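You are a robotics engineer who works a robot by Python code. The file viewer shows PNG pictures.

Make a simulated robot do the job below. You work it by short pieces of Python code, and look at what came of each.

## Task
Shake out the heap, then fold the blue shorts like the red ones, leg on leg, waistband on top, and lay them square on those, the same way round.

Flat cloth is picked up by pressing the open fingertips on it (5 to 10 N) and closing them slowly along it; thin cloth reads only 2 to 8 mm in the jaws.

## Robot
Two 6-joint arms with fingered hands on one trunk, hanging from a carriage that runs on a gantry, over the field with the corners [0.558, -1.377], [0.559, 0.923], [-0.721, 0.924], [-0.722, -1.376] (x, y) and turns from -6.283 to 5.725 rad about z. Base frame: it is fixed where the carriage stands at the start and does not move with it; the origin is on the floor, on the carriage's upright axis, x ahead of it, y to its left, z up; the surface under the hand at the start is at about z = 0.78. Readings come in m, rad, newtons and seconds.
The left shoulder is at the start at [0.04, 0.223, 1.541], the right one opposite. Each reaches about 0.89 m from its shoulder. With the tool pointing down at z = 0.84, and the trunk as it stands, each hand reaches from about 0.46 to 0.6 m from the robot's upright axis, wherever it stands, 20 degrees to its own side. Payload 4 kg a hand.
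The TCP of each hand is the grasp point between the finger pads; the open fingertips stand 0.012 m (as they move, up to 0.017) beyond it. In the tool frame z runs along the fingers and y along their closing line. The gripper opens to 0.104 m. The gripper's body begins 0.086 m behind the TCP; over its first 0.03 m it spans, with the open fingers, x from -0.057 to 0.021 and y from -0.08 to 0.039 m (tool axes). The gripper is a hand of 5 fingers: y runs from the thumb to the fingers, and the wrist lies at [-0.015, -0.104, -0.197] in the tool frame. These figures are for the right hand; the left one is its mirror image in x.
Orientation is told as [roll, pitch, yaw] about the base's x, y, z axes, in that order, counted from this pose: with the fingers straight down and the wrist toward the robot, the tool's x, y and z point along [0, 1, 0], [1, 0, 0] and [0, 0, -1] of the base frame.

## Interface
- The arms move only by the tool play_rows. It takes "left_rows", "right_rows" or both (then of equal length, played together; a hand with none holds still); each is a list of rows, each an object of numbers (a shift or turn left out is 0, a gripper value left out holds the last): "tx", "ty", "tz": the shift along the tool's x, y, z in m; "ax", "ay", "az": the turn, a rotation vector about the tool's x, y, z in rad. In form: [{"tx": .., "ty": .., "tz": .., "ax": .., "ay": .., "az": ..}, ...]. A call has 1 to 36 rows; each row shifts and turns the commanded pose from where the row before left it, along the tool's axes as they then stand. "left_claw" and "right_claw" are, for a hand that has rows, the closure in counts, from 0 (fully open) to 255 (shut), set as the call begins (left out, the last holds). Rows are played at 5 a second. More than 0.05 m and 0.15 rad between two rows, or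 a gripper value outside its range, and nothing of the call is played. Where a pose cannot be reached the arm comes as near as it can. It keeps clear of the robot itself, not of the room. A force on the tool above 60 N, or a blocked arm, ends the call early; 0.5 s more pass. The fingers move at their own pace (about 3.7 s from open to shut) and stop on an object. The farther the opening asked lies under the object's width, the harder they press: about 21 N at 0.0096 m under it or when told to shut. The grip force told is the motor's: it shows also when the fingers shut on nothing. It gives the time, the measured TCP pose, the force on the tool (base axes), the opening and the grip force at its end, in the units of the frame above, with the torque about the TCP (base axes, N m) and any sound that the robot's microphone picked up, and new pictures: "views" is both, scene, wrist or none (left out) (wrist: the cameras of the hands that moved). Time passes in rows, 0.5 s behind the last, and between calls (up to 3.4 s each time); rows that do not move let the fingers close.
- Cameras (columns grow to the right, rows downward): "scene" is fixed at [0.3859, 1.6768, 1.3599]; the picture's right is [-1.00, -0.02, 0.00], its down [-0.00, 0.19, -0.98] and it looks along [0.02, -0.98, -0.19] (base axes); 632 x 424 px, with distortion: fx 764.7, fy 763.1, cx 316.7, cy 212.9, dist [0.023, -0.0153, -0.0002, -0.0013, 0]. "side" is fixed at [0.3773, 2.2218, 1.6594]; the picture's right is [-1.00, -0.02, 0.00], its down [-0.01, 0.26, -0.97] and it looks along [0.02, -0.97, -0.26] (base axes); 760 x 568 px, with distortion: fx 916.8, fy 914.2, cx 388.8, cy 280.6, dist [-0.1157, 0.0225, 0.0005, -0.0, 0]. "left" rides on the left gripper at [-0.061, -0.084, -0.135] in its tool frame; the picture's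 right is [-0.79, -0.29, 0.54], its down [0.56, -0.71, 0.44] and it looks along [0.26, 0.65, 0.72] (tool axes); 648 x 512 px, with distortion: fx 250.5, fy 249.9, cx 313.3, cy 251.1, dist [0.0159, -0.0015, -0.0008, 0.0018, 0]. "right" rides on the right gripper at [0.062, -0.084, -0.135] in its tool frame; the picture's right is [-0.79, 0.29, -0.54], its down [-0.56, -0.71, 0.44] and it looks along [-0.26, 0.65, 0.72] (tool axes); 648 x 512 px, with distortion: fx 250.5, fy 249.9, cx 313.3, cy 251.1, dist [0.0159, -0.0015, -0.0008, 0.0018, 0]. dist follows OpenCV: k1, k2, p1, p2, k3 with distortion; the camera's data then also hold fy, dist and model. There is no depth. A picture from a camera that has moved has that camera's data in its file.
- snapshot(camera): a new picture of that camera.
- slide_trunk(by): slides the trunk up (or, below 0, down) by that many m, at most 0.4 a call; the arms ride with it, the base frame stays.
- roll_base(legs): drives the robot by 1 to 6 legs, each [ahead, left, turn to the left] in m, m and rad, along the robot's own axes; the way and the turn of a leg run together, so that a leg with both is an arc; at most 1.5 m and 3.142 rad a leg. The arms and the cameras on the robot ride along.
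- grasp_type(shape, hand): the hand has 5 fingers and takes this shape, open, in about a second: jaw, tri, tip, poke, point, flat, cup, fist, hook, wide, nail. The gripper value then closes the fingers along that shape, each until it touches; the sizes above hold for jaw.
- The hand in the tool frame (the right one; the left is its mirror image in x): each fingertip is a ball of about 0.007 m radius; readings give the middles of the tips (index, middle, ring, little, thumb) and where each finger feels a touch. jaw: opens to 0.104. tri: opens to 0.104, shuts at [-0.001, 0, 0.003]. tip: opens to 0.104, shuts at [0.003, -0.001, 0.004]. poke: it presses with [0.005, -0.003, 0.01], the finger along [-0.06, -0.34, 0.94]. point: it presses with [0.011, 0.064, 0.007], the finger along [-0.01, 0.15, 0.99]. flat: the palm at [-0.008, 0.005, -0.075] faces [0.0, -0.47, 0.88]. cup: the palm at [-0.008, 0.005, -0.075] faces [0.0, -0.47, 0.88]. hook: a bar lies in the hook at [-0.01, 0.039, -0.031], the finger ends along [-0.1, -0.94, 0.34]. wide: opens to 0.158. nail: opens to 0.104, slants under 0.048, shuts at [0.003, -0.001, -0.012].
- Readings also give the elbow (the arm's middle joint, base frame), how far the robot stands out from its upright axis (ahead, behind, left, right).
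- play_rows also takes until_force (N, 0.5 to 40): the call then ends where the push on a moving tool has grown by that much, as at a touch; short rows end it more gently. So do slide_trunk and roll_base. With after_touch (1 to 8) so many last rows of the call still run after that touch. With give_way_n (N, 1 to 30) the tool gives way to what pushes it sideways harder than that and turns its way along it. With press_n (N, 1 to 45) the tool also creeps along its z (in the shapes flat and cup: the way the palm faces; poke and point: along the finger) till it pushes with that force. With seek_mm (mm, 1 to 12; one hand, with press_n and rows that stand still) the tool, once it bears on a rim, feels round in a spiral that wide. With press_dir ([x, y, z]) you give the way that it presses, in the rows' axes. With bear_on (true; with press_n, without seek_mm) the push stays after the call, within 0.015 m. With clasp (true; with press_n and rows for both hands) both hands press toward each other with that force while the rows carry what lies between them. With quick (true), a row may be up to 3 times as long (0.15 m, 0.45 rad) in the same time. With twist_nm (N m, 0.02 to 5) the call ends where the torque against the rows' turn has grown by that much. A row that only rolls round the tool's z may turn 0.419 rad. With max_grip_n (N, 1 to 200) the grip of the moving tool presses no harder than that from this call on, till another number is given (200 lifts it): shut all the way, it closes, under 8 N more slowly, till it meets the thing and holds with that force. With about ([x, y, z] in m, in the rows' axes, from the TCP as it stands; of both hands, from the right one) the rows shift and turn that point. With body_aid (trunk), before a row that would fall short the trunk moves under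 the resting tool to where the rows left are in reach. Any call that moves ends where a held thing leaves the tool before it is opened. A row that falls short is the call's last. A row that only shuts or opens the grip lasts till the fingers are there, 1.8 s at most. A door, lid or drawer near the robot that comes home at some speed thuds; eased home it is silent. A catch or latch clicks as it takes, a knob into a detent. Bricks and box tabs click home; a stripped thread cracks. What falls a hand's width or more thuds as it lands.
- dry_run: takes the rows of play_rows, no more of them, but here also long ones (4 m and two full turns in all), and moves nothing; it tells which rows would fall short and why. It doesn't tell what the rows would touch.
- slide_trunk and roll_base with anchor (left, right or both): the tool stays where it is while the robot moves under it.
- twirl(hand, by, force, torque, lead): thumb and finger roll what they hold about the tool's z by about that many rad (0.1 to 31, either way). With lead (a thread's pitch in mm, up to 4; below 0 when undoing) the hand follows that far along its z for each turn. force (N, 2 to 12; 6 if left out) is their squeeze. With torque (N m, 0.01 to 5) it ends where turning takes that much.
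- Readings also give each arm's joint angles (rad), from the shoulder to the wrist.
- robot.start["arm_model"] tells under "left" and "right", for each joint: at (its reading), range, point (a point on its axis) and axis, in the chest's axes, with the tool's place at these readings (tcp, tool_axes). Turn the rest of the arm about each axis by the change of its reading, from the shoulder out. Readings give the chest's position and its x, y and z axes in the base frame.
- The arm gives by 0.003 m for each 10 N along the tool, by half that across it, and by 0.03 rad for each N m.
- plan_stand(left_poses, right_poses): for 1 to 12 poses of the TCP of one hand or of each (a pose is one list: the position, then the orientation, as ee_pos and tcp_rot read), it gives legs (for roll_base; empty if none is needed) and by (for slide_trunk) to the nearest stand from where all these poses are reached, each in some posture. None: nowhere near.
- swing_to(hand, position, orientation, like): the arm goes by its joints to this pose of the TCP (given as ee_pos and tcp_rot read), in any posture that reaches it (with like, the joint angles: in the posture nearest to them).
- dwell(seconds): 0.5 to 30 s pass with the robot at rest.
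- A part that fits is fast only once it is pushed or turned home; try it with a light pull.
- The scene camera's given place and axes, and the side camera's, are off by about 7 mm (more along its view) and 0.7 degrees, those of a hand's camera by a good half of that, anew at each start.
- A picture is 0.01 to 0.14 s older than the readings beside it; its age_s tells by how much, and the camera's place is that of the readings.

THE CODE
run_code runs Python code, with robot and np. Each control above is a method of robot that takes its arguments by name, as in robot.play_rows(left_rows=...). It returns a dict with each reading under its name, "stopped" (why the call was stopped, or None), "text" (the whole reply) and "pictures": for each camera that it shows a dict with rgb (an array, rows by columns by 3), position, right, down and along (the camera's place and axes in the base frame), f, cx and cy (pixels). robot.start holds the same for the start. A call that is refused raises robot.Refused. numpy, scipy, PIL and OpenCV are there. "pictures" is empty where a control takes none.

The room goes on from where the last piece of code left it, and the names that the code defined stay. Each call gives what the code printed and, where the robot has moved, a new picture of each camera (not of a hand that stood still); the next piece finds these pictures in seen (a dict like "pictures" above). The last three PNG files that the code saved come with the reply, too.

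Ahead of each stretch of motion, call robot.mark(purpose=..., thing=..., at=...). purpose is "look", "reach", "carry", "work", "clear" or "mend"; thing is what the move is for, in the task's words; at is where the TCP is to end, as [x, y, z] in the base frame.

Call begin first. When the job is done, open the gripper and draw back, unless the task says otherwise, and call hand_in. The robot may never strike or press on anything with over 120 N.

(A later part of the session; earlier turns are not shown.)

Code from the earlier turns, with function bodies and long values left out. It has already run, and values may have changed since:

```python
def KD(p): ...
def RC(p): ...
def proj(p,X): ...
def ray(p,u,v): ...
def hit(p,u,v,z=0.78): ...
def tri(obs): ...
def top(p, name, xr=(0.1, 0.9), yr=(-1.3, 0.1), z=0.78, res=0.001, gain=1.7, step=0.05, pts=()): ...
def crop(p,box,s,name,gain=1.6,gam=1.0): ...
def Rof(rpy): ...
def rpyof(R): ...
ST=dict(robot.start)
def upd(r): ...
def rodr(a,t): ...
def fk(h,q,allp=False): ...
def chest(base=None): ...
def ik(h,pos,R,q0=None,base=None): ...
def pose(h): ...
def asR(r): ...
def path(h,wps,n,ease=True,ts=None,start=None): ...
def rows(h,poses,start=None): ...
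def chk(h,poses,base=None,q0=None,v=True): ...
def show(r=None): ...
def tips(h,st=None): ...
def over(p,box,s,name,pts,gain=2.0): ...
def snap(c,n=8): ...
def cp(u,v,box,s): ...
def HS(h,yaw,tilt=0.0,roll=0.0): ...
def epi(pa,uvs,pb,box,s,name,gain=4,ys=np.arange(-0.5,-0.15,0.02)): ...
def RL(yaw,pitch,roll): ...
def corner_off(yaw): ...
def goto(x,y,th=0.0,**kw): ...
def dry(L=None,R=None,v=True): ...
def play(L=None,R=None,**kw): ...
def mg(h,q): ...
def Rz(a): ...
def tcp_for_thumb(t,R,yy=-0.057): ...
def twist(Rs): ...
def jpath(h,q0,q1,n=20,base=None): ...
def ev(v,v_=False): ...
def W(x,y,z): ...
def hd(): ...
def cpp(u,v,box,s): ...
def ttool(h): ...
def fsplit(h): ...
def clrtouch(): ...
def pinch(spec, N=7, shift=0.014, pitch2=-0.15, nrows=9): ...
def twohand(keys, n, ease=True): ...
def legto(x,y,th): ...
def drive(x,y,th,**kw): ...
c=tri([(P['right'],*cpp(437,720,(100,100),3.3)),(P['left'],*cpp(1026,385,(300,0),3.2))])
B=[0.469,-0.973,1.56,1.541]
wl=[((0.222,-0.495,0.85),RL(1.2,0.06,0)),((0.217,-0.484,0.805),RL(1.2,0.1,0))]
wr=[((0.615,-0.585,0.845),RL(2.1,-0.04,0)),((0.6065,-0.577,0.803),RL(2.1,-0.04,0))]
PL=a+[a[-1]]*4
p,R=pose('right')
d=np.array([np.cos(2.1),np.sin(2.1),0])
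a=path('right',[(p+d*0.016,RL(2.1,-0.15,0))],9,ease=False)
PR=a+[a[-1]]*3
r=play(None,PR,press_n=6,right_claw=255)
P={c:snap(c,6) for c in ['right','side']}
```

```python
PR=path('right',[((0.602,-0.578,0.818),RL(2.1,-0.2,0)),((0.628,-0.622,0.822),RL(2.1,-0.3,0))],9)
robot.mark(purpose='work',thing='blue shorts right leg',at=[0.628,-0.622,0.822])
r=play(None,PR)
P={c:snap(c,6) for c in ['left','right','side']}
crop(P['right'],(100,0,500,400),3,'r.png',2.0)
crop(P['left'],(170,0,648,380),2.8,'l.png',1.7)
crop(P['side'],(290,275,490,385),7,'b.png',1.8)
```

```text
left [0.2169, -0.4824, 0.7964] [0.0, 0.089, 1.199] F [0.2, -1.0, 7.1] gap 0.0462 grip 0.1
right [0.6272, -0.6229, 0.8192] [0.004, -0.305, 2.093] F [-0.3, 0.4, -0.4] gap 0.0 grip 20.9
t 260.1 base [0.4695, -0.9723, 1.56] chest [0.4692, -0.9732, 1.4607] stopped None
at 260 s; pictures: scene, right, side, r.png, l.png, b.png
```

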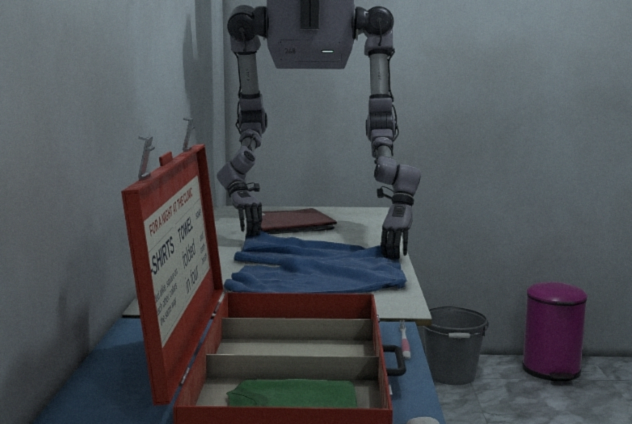

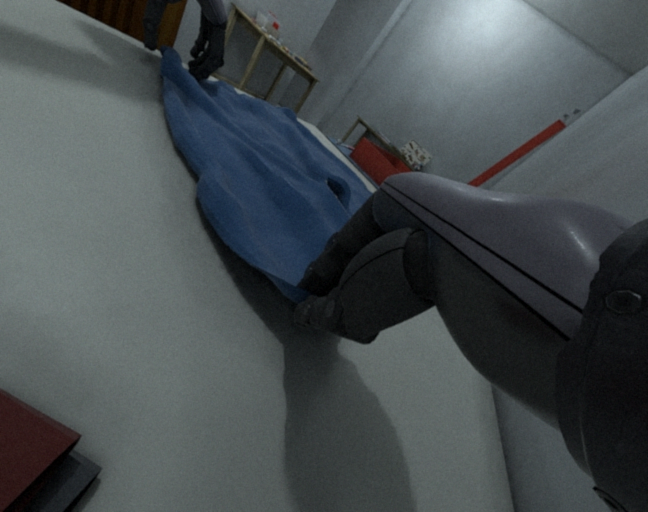

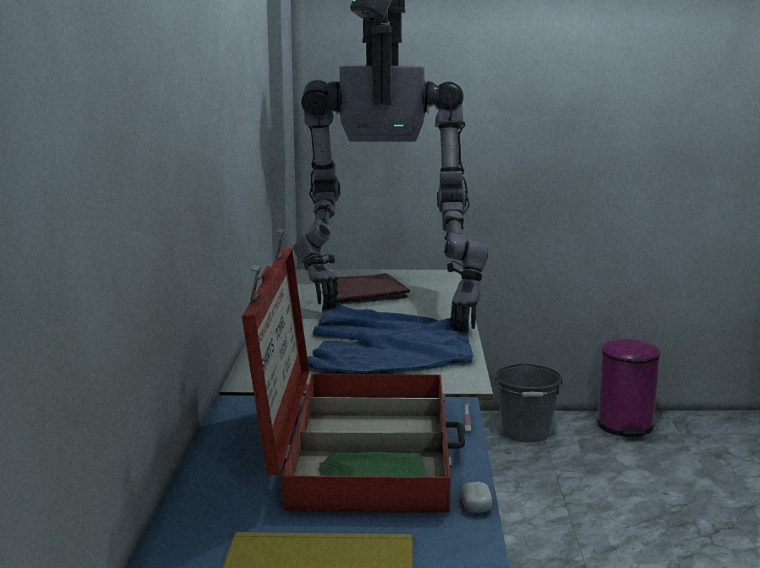

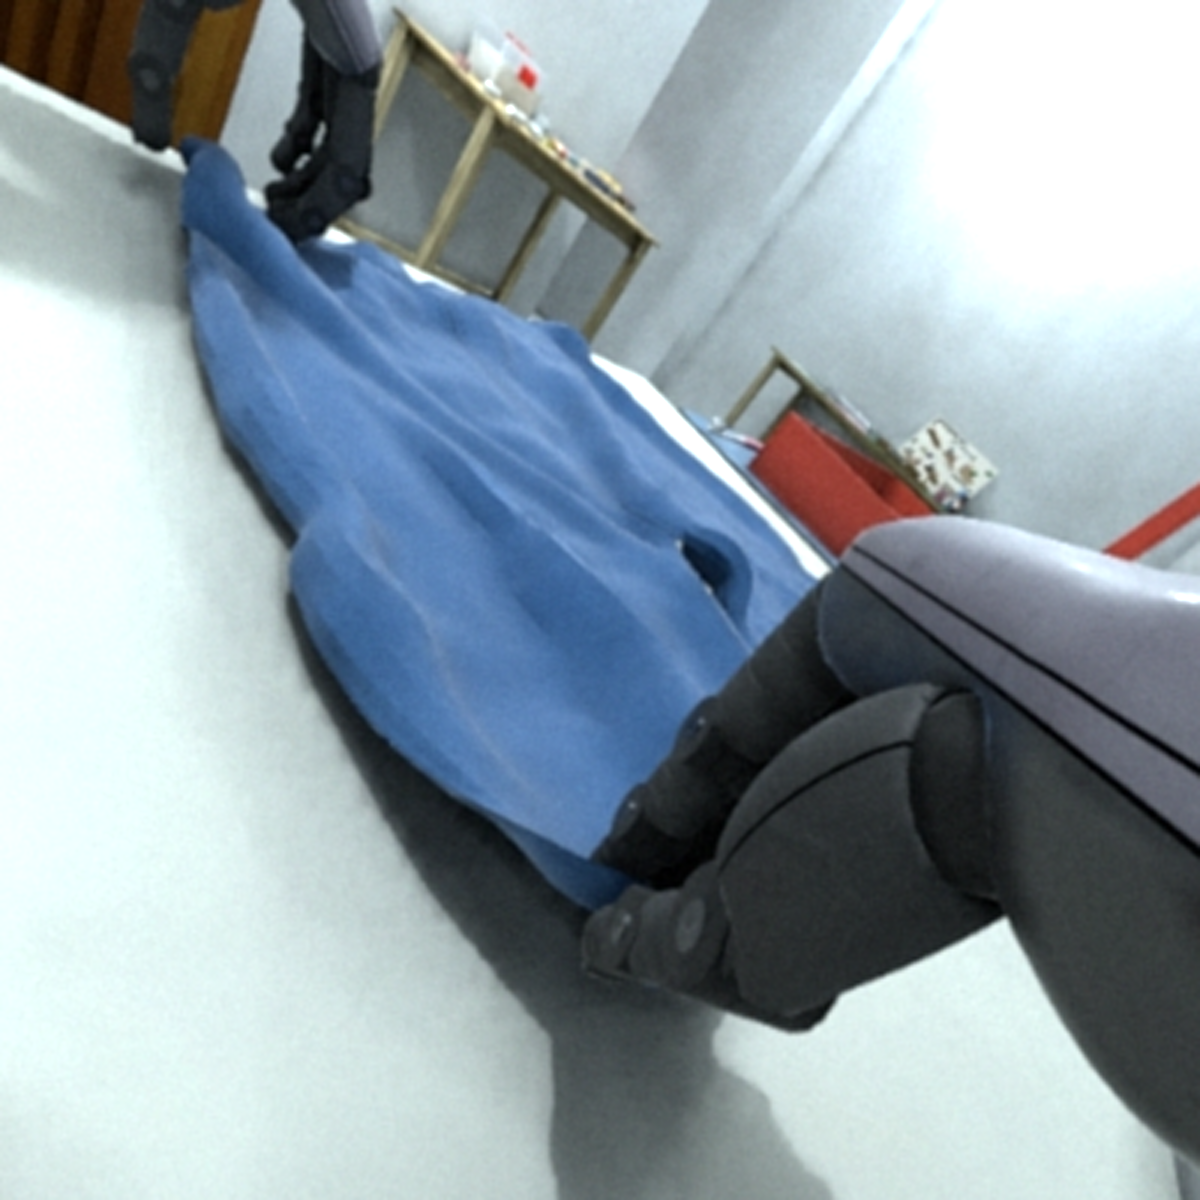

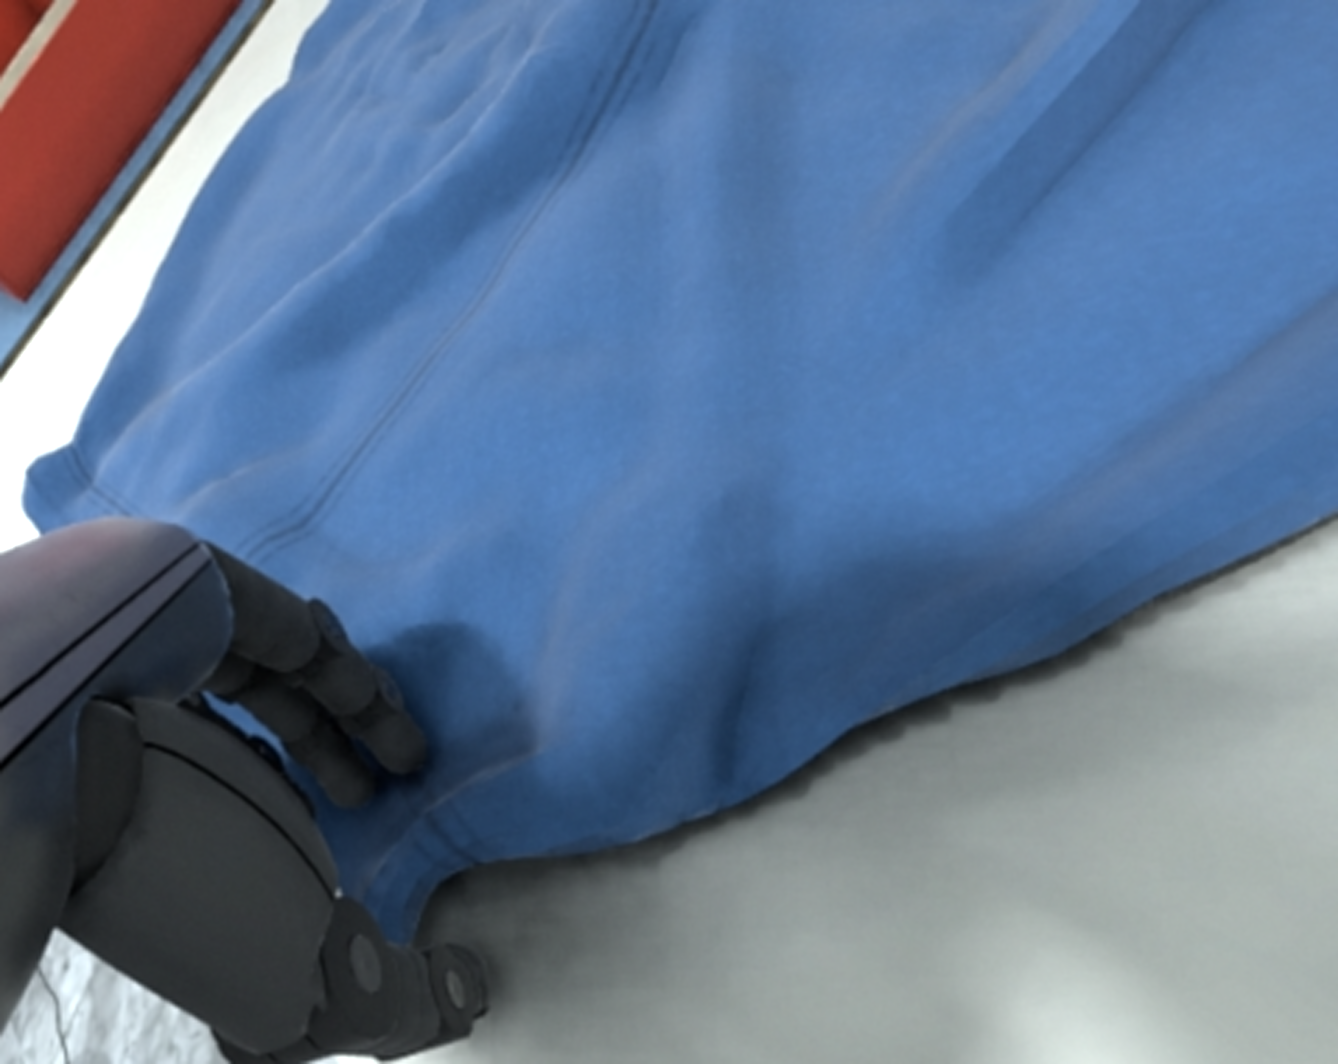

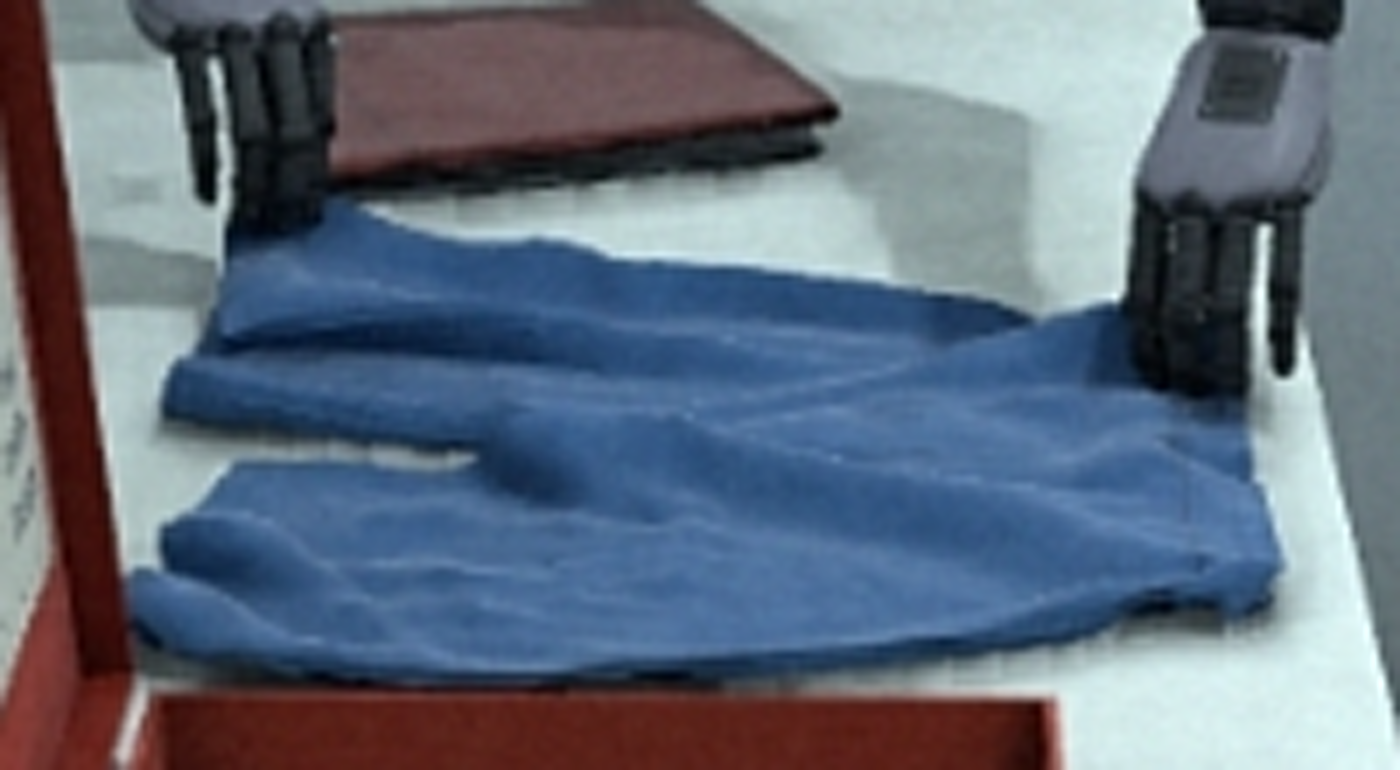

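```python
PR=path('right',[((0.633,-0.640,0.816),RL(2.1,-0.35,0)),((0.635,-0.648,0.804),RL(2.1,-0.38,0))],6)
r=play(None,PR)
P={c:snap(c,6) for c in ['left','right','side']}
crop(P['right'],(100,0,500,400),3,'r.png',2.0)
crop(P['side'],(290,275,490,385),7,'b.png',1.8)
```

```text
left [0.2168, -0.4822, 0.7967] [0.0, 0.089, 1.199] F [0.4, -1.5, 6.7] gap 0.0462 grip 0.1
right [0.6356, -0.6481, 0.8042] [-0.002, -0.377, 2.101] F [-0.7, 0.6, -0.4] gap 0.0 grip 21.1
t 261.7 base [0.4695, -0.9723, 1.562] chest [0.4692, -0.9732, 1.4607] stopped None
at 262 s; pictures: scene, right, side, r.png, b.png
```

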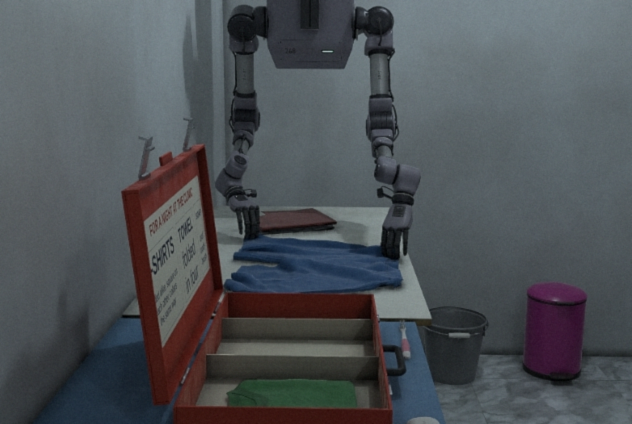

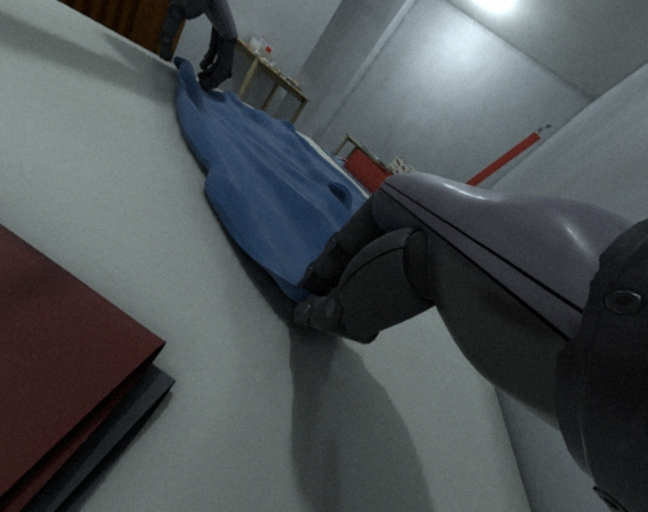

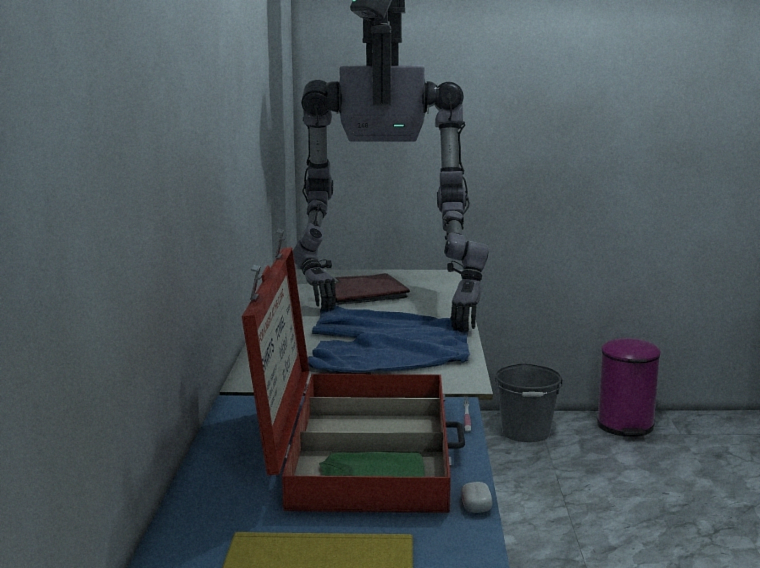

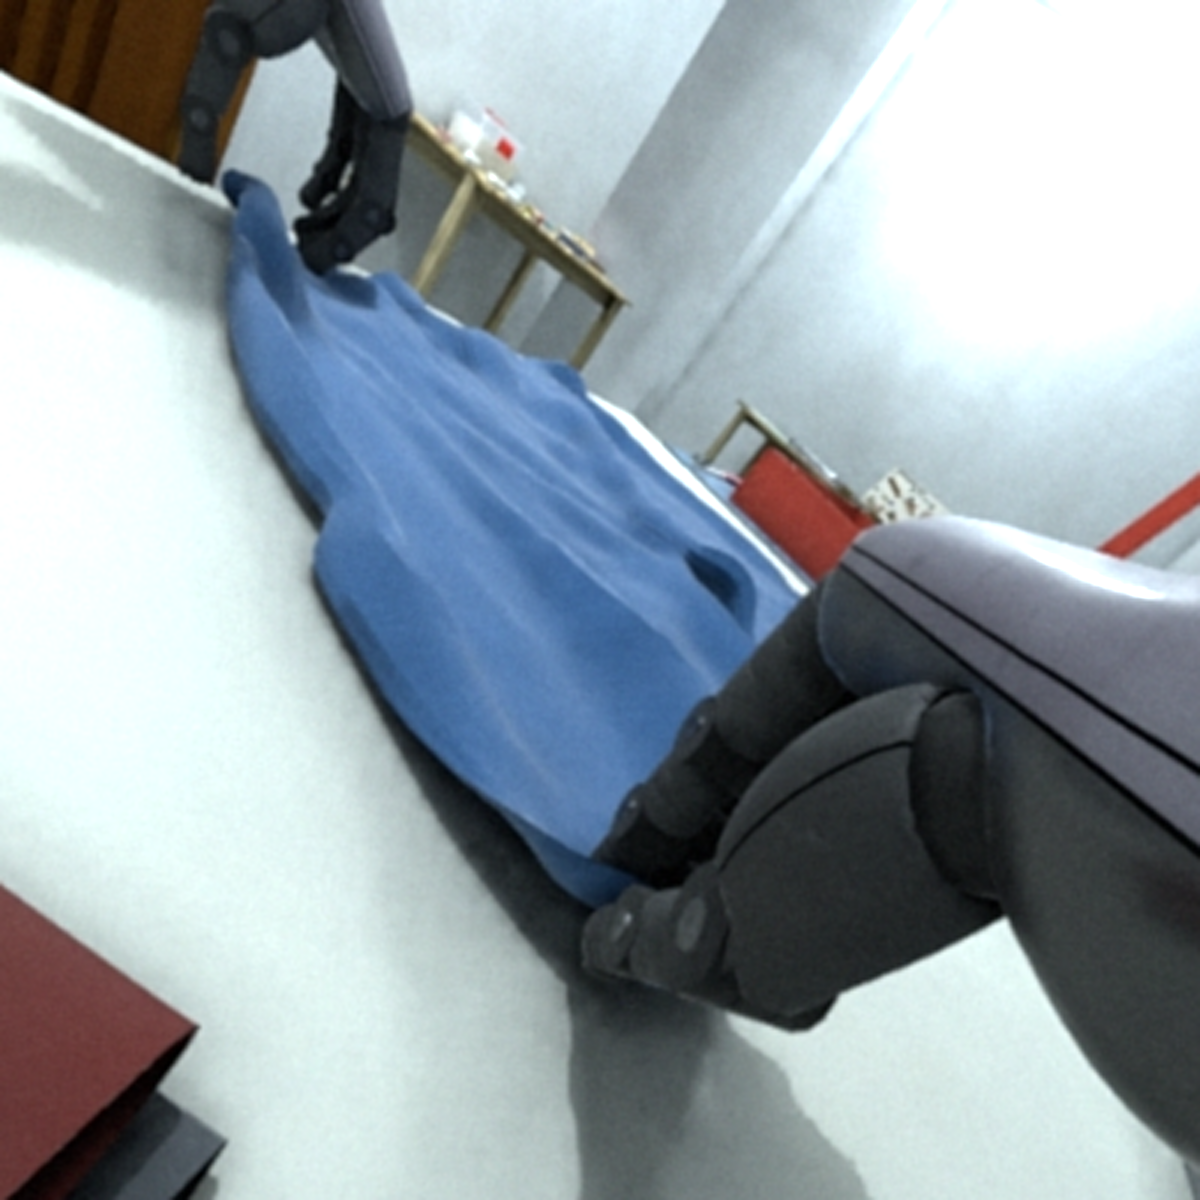

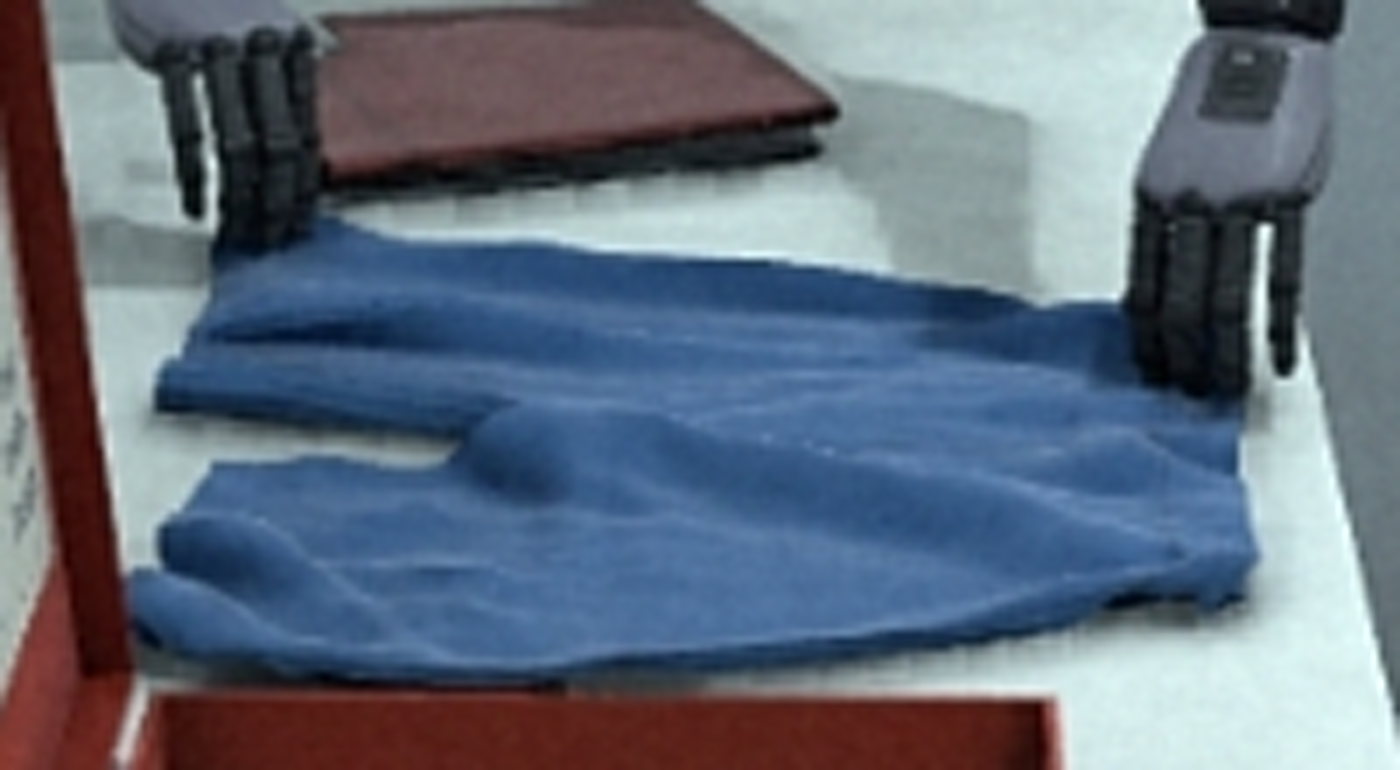

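```python
wr=[((0.639,-0.654,0.811),RL(2.1,-0.38,0)),((0.647,-0.668,0.822),RL(2.1,-0.34,0)),((0.648,-0.655,0.875),RL(2.05,-0.22,0)),((0.65,-0.52,0.98),RL(1.8,0.05,0))]
wl=[((0.217,-0.483,0.80),RL(1.2,0.09,0)),((0.217,-0.483,0.82),RL(1.2,0.09,0)),((0.218,-0.485,0.875),RL(1.25,0.08,0)),((0.22,-0.50,0.98),RL(1.35,0.05,0))]
ts=[0,0.29,0.45,0.65,1.0]
PL=path('left',wl,20,ease=False,ts=ts);PR=path('right',wr,20,ease=False,ts=ts)
chk('left',PL);chk('right',PR)
if dry(PL,PR):
    robot.mark(purpose='clear',thing='blue shorts',at=[0.65,-0.52,0.98])
    r=play(PL,PR,right_claw=140)
    P={c:snap(c,8) for c in ['scene','side','left','right']};P5=P
    crop(P['side'],(290,275,490,385),7,'b.png',1.8)
    top(P['left'],'tl.png',(0.1,0.8),(-0.8,0.05),0.788,0.001,1.5,0.05)
    top(P['right'],'tr.png',(0.1,0.8),(-0.8,0.05),0.788,0.001,1.8,0.05)
```

```text
left maxerr 0.0000 minmargin 0.41 maxdq 0.06 qend [ 0.02  0.01  0.    1.88  0.13 -1.32 -0.2 ]
right maxerr 0.0000 minmargin 0.14 maxdq 0.12 qend [-0.01 -0.26  0.    1.9  -0.09 -1.31 -0.32]
DRY ["right hand would fall short: row 17, 18, 19, 20 (row 17: the arm would meet the robot's body; short by 0.019 m and 0.035 rad; another posture of the arm reaches the last pose; with body_aid the robot looks for a place from which the rows are in reach)"]
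at 262 s; pictures: scene, side
```

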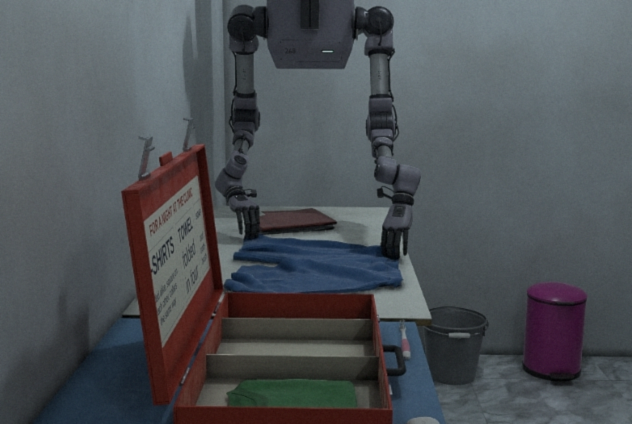

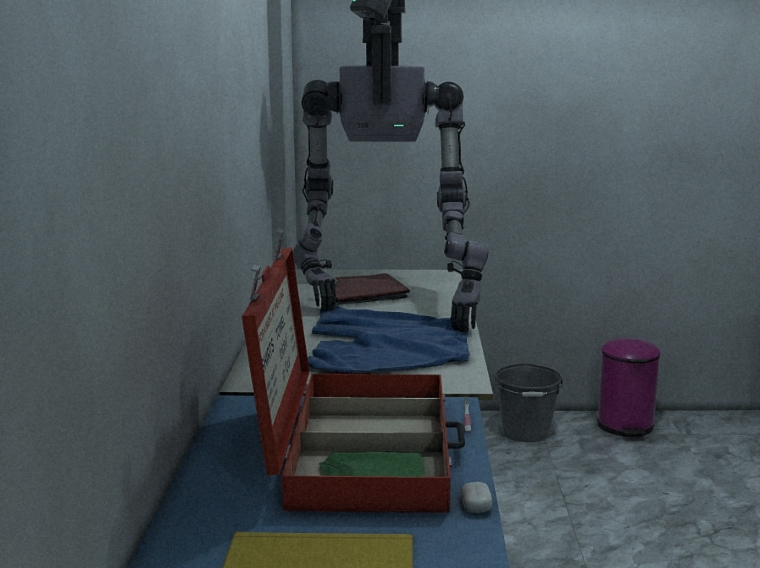

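```python
wr[-2]=((0.655,-0.655,0.875),RL(2.08,-0.22,0))
wr[-1]=((0.685,-0.53,0.97),RL(1.95,0.03,0))
wl[-1]=((0.235,-0.50,0.97),RL(1.3,0.03,0))
PL=path('left',wl,20,ease=False,ts=ts);PR=path('right',wr,20,ease=False,ts=ts)
chk('left',PL);chk('right',PR)
if dry(PL,PR):
    robot.mark(purpose='clear',thing='blue shorts',at=[0.685,-0.53,0.97])
    r=play(PL,PR,right_claw=140)
    P={c:snap(c,8) for c in ['scene','side','left','right']};P5=P
    crop(P['side'],(290,275,490,385),7,'b.png',1.8)
    top(P['left'],'tl.png',(0.1,0.8),(-0.8,0.05),0.788,0.001,1.5,0.05)
    top(P['right'],'tr.png',(0.1,0.8),(-0.8,0.05),0.788,0.001,1.8,0.05)
    print(ST['stands out'])
```

```text
left maxerr 0.0000 minmargin 0.38 maxdq 0.06 qend [ 0.01 -0.02  0.    1.86  0.14 -1.28 -0.27]
right maxerr 0.0000 minmargin 0.32 maxdq 0.11 qend [-0.05 -0.08  0.    1.94  0.16 -1.32 -0.41]
DRY ok
left [0.2351, -0.5006, 0.9678] [0.002, 0.04, 1.302] F [-0.2, -0.3, -0.4] gap 0.0462 grip 0.1
right [0.685, -0.5303, 0.9704] [0.0, 0.026, 1.948] F [0.1, -0.1, -0.4] gap 0.047 grip 0.0
t 267.7 base [0.4695, -0.9723, 1.56] chest [0.4694, -0.9734, 1.4607] stopped None
[0.54, 0.09, 0.32, 0.31]
at 268 s; pictures: scene, right, left, side, b.png, tl.png, tr.png
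```

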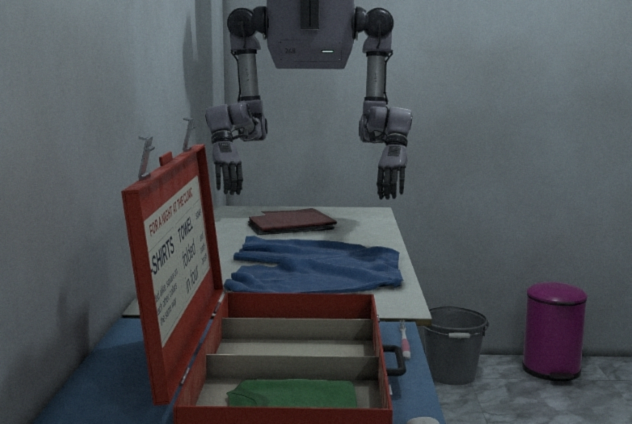

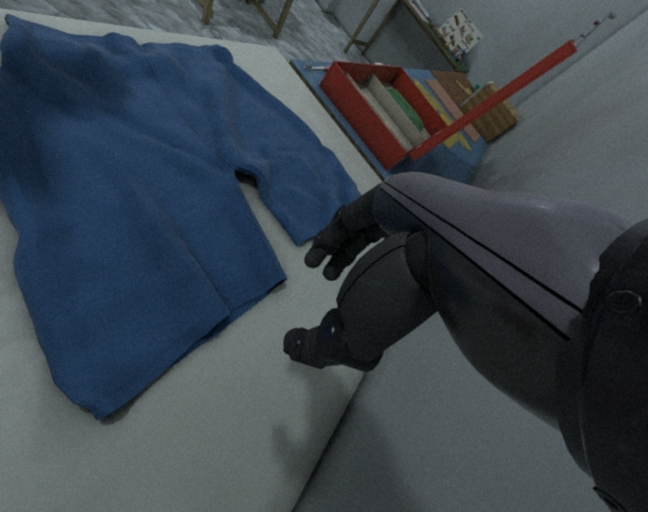

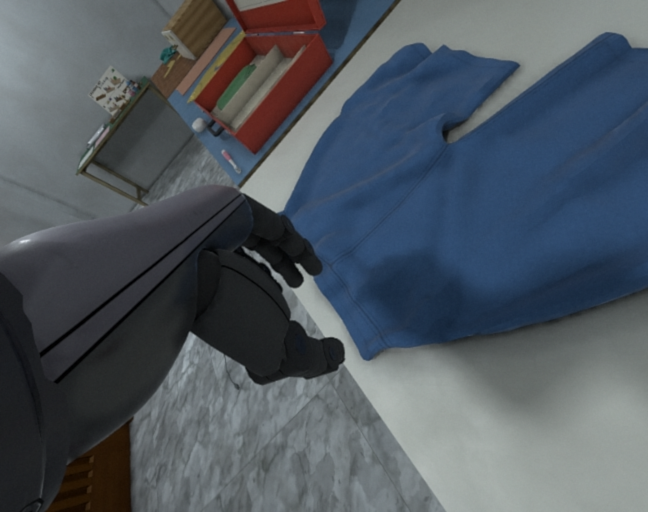

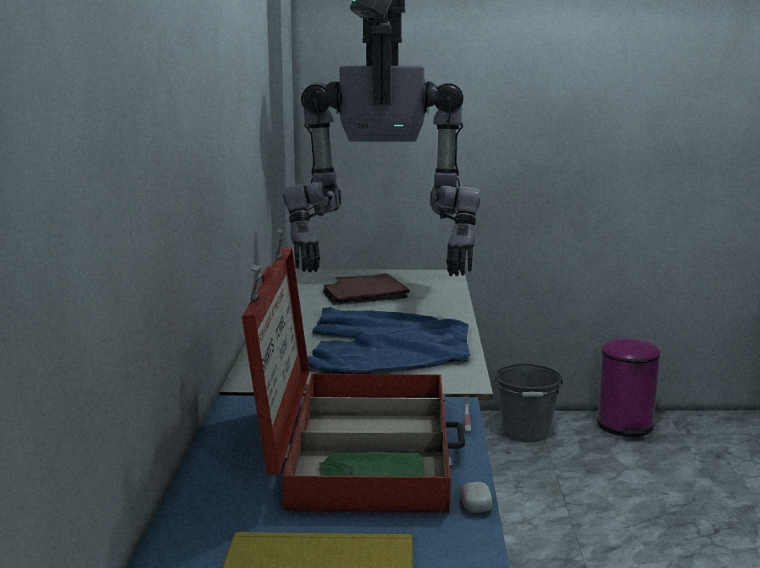

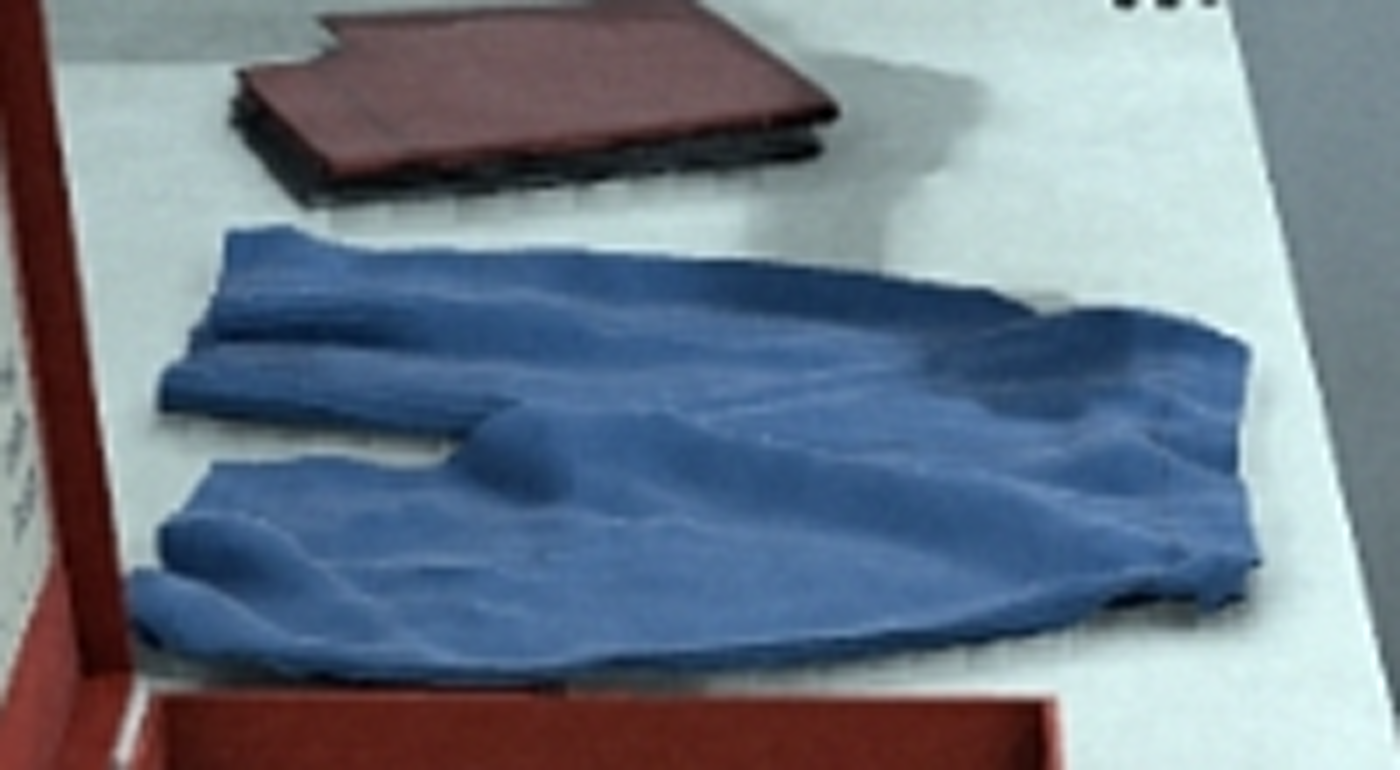

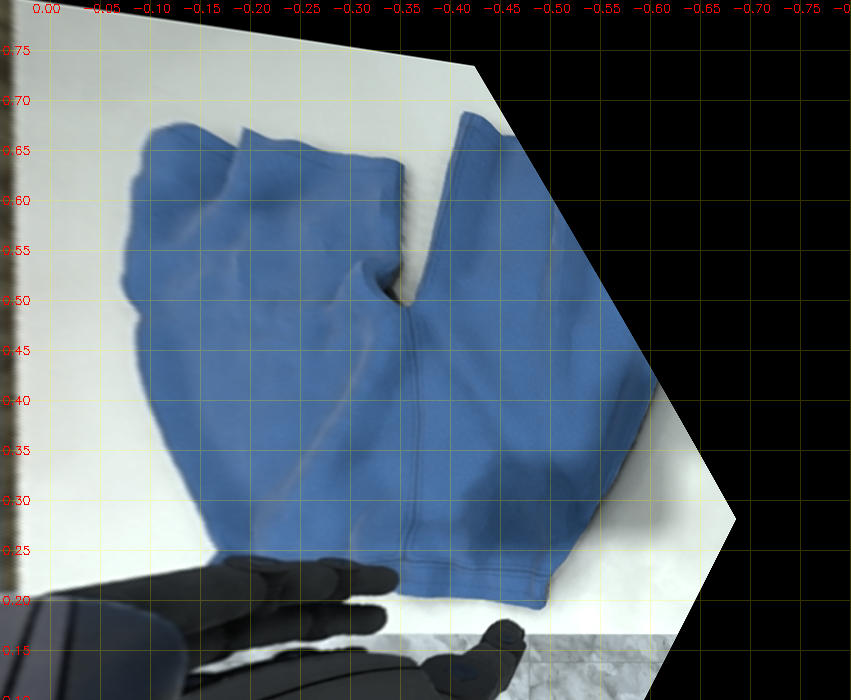

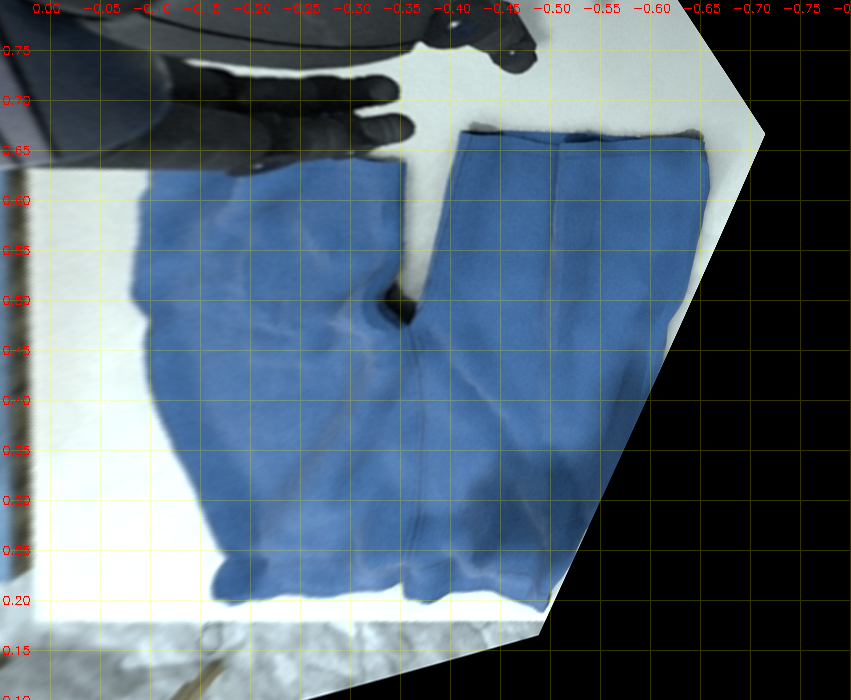

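```python
def foldarc(pL0,pR0,pL1,pR1,yL,yR,n,kL=0.92,kR=0.95,p0=0.12,p1=-0.38,u=None):
    out={'left':[],'right':[]}
    us=u if u is not None else [(1-np.cos(np.pi*(i+1)/n))/2*0.5+0.5*(i+1)/n for i in range(n)]
    for s in us:
        a=np.pi*s
        for h,A,B,k,yy in (('left',pL0,pL1,kL,yL),('right',pR0,pR1,kR,yR)):
            A=np.array(A,float);B=np.array(B,float);w=(1-np.cos(a))/2
            p=A+(B-A)*w;rad=np.linalg.norm((B-A)[:2])/2
            p[2]+=k*rad*np.sin(a)
            out[h].append((p,RL(yy[0]+(yy[1]-yy[0])*w,p0+(p1-p0)*s,0)))
    return out['left'],out['right']
AL,AR=foldarc((0.237,-0.19,0.794),(0.64,-0.125,0.794),(0.228,-0.475,0.812),(0.63,-0.632,0.812),(1.45,1.15),(1.9,1.65),8,u=np.linspace(0,1,9))
res=[]
import itertools,time
t0=time.time()
for bx,by,th,zc in itertools.product((0.38,0.41,0.44),(-0.72,-0.77,-0.82),(1.4,1.5,1.57),(1.30,1.36,1.42)):
    B=[bx,by,th,zc];worst=9;we=0
    for h,A in (('left',AL),('right',AR)):
        q=np.array([0.3,0,0,1.2,0.2,-0.9,-0.3])
        for p,R in A:
            q,e,m=ik(h,p,R,q0=q,base=B);worst=min(worst,mg(h,q));we=max(we,e)
    res.append((worst if we<1e-3 else -we-1,B))
res.sort(key=lambda x:-x[0])
for x in res[:10]: print(round(x[0],3),x[1])
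print(time.time()-t0)
```

```text
-1.021 [0.38, -0.77, 1.57, 1.42]
-1.024 [0.41, -0.77, 1.57, 1.42]
-1.024 [0.44, -0.77, 1.57, 1.42]
-1.029 [0.44, -0.77, 1.5, 1.42]
-1.029 [0.41, -0.77, 1.5, 1.42]
-1.031 [0.38, -0.77, 1.5, 1.42]
-1.033 [0.38, -0.72, 1.4, 1.42]
-1.035 [0.41, -0.72, 1.4, 1.42]
-1.036 [0.38, -0.77, 1.57, 1.36]
-1.037 [0.38, -0.72, 1.57, 1.42]
13.40625524520874
at 268 s; pictures: none, as the robot has not moved
```

```python
AL,AR=foldarc((0.237,-0.19,0.794),(0.64,-0.125,0.794),(0.228,-0.475,0.812),(0.63,-0.632,0.812),(1.4,1.1),(1.95,1.7),8,u=[0,0.12,0.25,0.36,0.64,0.75,0.88,1.0])
def score(B,idx):
    worst=9;we=0;qs=[]
    for h,A in (('left',AL),('right',AR)):
        q=np.array([0.1,0,0,1.3,0.3,-0.9,-0.4])
        for i in idx:
            q,e,m=ik(h,A[i][0],A[i][1],q0=q,base=B);worst=min(worst,mg(h,q));we=max(we,e)
        qs.append(np.round(q,2))
    return (worst if we<1e-3 else -we-1),qs
for idx,xs,ys,ths in (((0,1,2,3),(0.43,0.45,0.47),(-0.58,-0.63,-0.68),(1.57,1.65)),((4,5,6,7),(0.33,0.37,0.41),(-0.82,-0.87,-0.92),(1.3,1.4,1.5))):
    res=[]
    for bx,by,th in itertools.product(xs,ys,ths):
        B=[bx,by,th,1.46];res.append((score(B,idx),B))
    res.sort(key=lambda x:-x[0][0])
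    for x in res[:6]: print(round(x[0][0],3),x[1],x[0][1])
print([np.round(a[0],3) for a in AL]);print([np.round(a[0],3) for a in AR])
```

```text
0.028 [0.43, -0.68, 1.57, 1.46] [array([-0.23, -0.16,  0.  ,  1.91,  0.08, -1.  , -0.37]), array([-0.18, -0.15,  0.  ,  2.19,  0.1 , -1.35, -0.37])]
0.017 [0.45, -0.68, 1.65, 1.46] [array([-0.18, -0.17,  0.  ,  1.87,  0.12, -1.03, -0.45]), array([-0.23, -0.14,  0.  ,  2.23,  0.07, -1.32, -0.3 ])]
0.006 [0.43, -0.63, 1.57, 1.46] [array([-0.38, -0.18,  0.  ,  2.02,  0.09, -0.97, -0.41]), array([-0.32, -0.17,  0.  ,  2.31,  0.11, -1.33, -0.41])]
0.001 [0.45, -0.63, 1.65, 1.46] [array([-0.32, -0.18,  0.  ,  1.99,  0.14, -1.02, -0.48]), array([-0.39, -0.19,  0.  ,  2.35,  0.06, -1.29, -0.36])]
-0.015 [0.43, -0.58, 1.57, 1.46] [array([-0.52, -0.2 ,  0.  ,  2.11,  0.11, -0.93, -0.46]), array([-0.49, -0.2 ,  0.  ,  2.42,  0.12, -1.28, -0.46])]
-0.048 [0.43, -0.68, 1.65, 1.46] [array([-0.18, -0.24,  0.  ,  1.86,  0.07, -1.03, -0.47]), array([-0.25, -0.03,  0.  ,  2.24,  0.14, -1.3 , -0.23])]
0.08 [0.33, -0.92, 1.3, 1.46] [array([-0.3 , -0.02,  0.  ,  1.54,  0.65, -0.28, -0.75]), array([-0.38,  0.09,  0.  ,  1.63,  1.03, -0.42, -1.11])]
0.077 [0.33, -0.87, 1.3, 1.46] [array([-0.42, -0.05,  0.  ,  1.63,  0.7 , -0.26, -0.83]), array([-0.51,  0.15,  0.  ,  1.7 ,  1.17, -0.38, -1.2 ])]
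0.076 [0.37, -0.82, 1.4, 1.46] [array([-0.51,  0.01,  0.  ,  1.7 ,  0.95, -0.32, -1.07]), array([-0.71,  0.15,  0.  ,  1.79,  1.42, -0.23, -1.42])]
0.066 [0.37, -0.87, 1.4, 1.46] [array([-0.38,  0.02,  0.  ,  1.62,  0.86, -0.34, -0.97]), array([-0.6 ,  0.08,  0.  ,  1.75,  1.12, -0.28, -1.18])]
0.052 [0.37, -0.92, 1.5, 1.46] [array([-0.18, -0.03,  0.  ,  1.48,  0.84, -0.45, -1.03]), array([-0.54,  0.07,  0.  ,  1.7 ,  0.92, -0.22, -0.94])]
0.049 [0.37, -0.92, 1.4, 1.46] [array([-0.25,  0.03,  0.  ,  1.52,  0.82, -0.37, -0.91]), array([-0.48,  0.03,  0.  ,  1.68,  0.94, -0.32, -1.04])]
[array([ 0.237, -0.19 ,  0.794]), array([ 0.237, -0.2  ,  0.843]), array([ 0.236, -0.232,  0.889]), array([ 0.234, -0.272,  0.918]), array([ 0.231, -0.393,  0.926]), array([ 0.229, -0.433,  0.902]), array([ 0.228, -0.465,  0.86 ]), array([ 0.228, -0.475,  0.812])]
[array([ 0.64 , -0.125,  0.794]), array([ 0.64 , -0.143,  0.883]), array([ 0.639, -0.199,  0.967]), array([ 0.637, -0.271,  1.017]), array([ 0.633, -0.486,  1.025]), array([ 0.631, -0.558,  0.98 ]), array([ 0.63 , -0.614,  0.9  ]), array([ 0.63 , -0.632,  0.812])]
at 268 s; pictures: none, as the robot has not moved
```

```python
robot.mark(purpose='reach',thing='blue shorts left edge',at=[0.64,-0.235,0.97])
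r=drive(0.432,-0.685,1.565)
P={c:snap(c,10) for c in ['left','right','side','scene']};P6=P
top(P['left'],'tl.png',(0.1,0.8),(-0.5,0.05),0.788,0.0007,1.5,0.05)
top(P['right'],'tr.png',(0.1,0.8),(-0.5,0.05),0.788,0.0007,1.8,0.05)
crop(P['right'],(60,80,400,420),3.7,'r.png',2.0)
```

```text
left [0.1964, -0.214, 0.9677] [0.002, 0.04, 1.304] F [-0.2, 0.0, -0.3] gap 0.0462 grip 0.1
right [0.6461, -0.2432, 0.9705] [0.0, 0.026, 1.949] F [0.1, 0.0, -0.3] gap 0.047 grip 0.1
t 270.0 base [0.4302, -0.6882, 1.565] chest [0.4312, -0.6868, 1.4607] stopped None
at 270 s; pictures: scene, right, left, side, tl.png, tr.png, r.png
```

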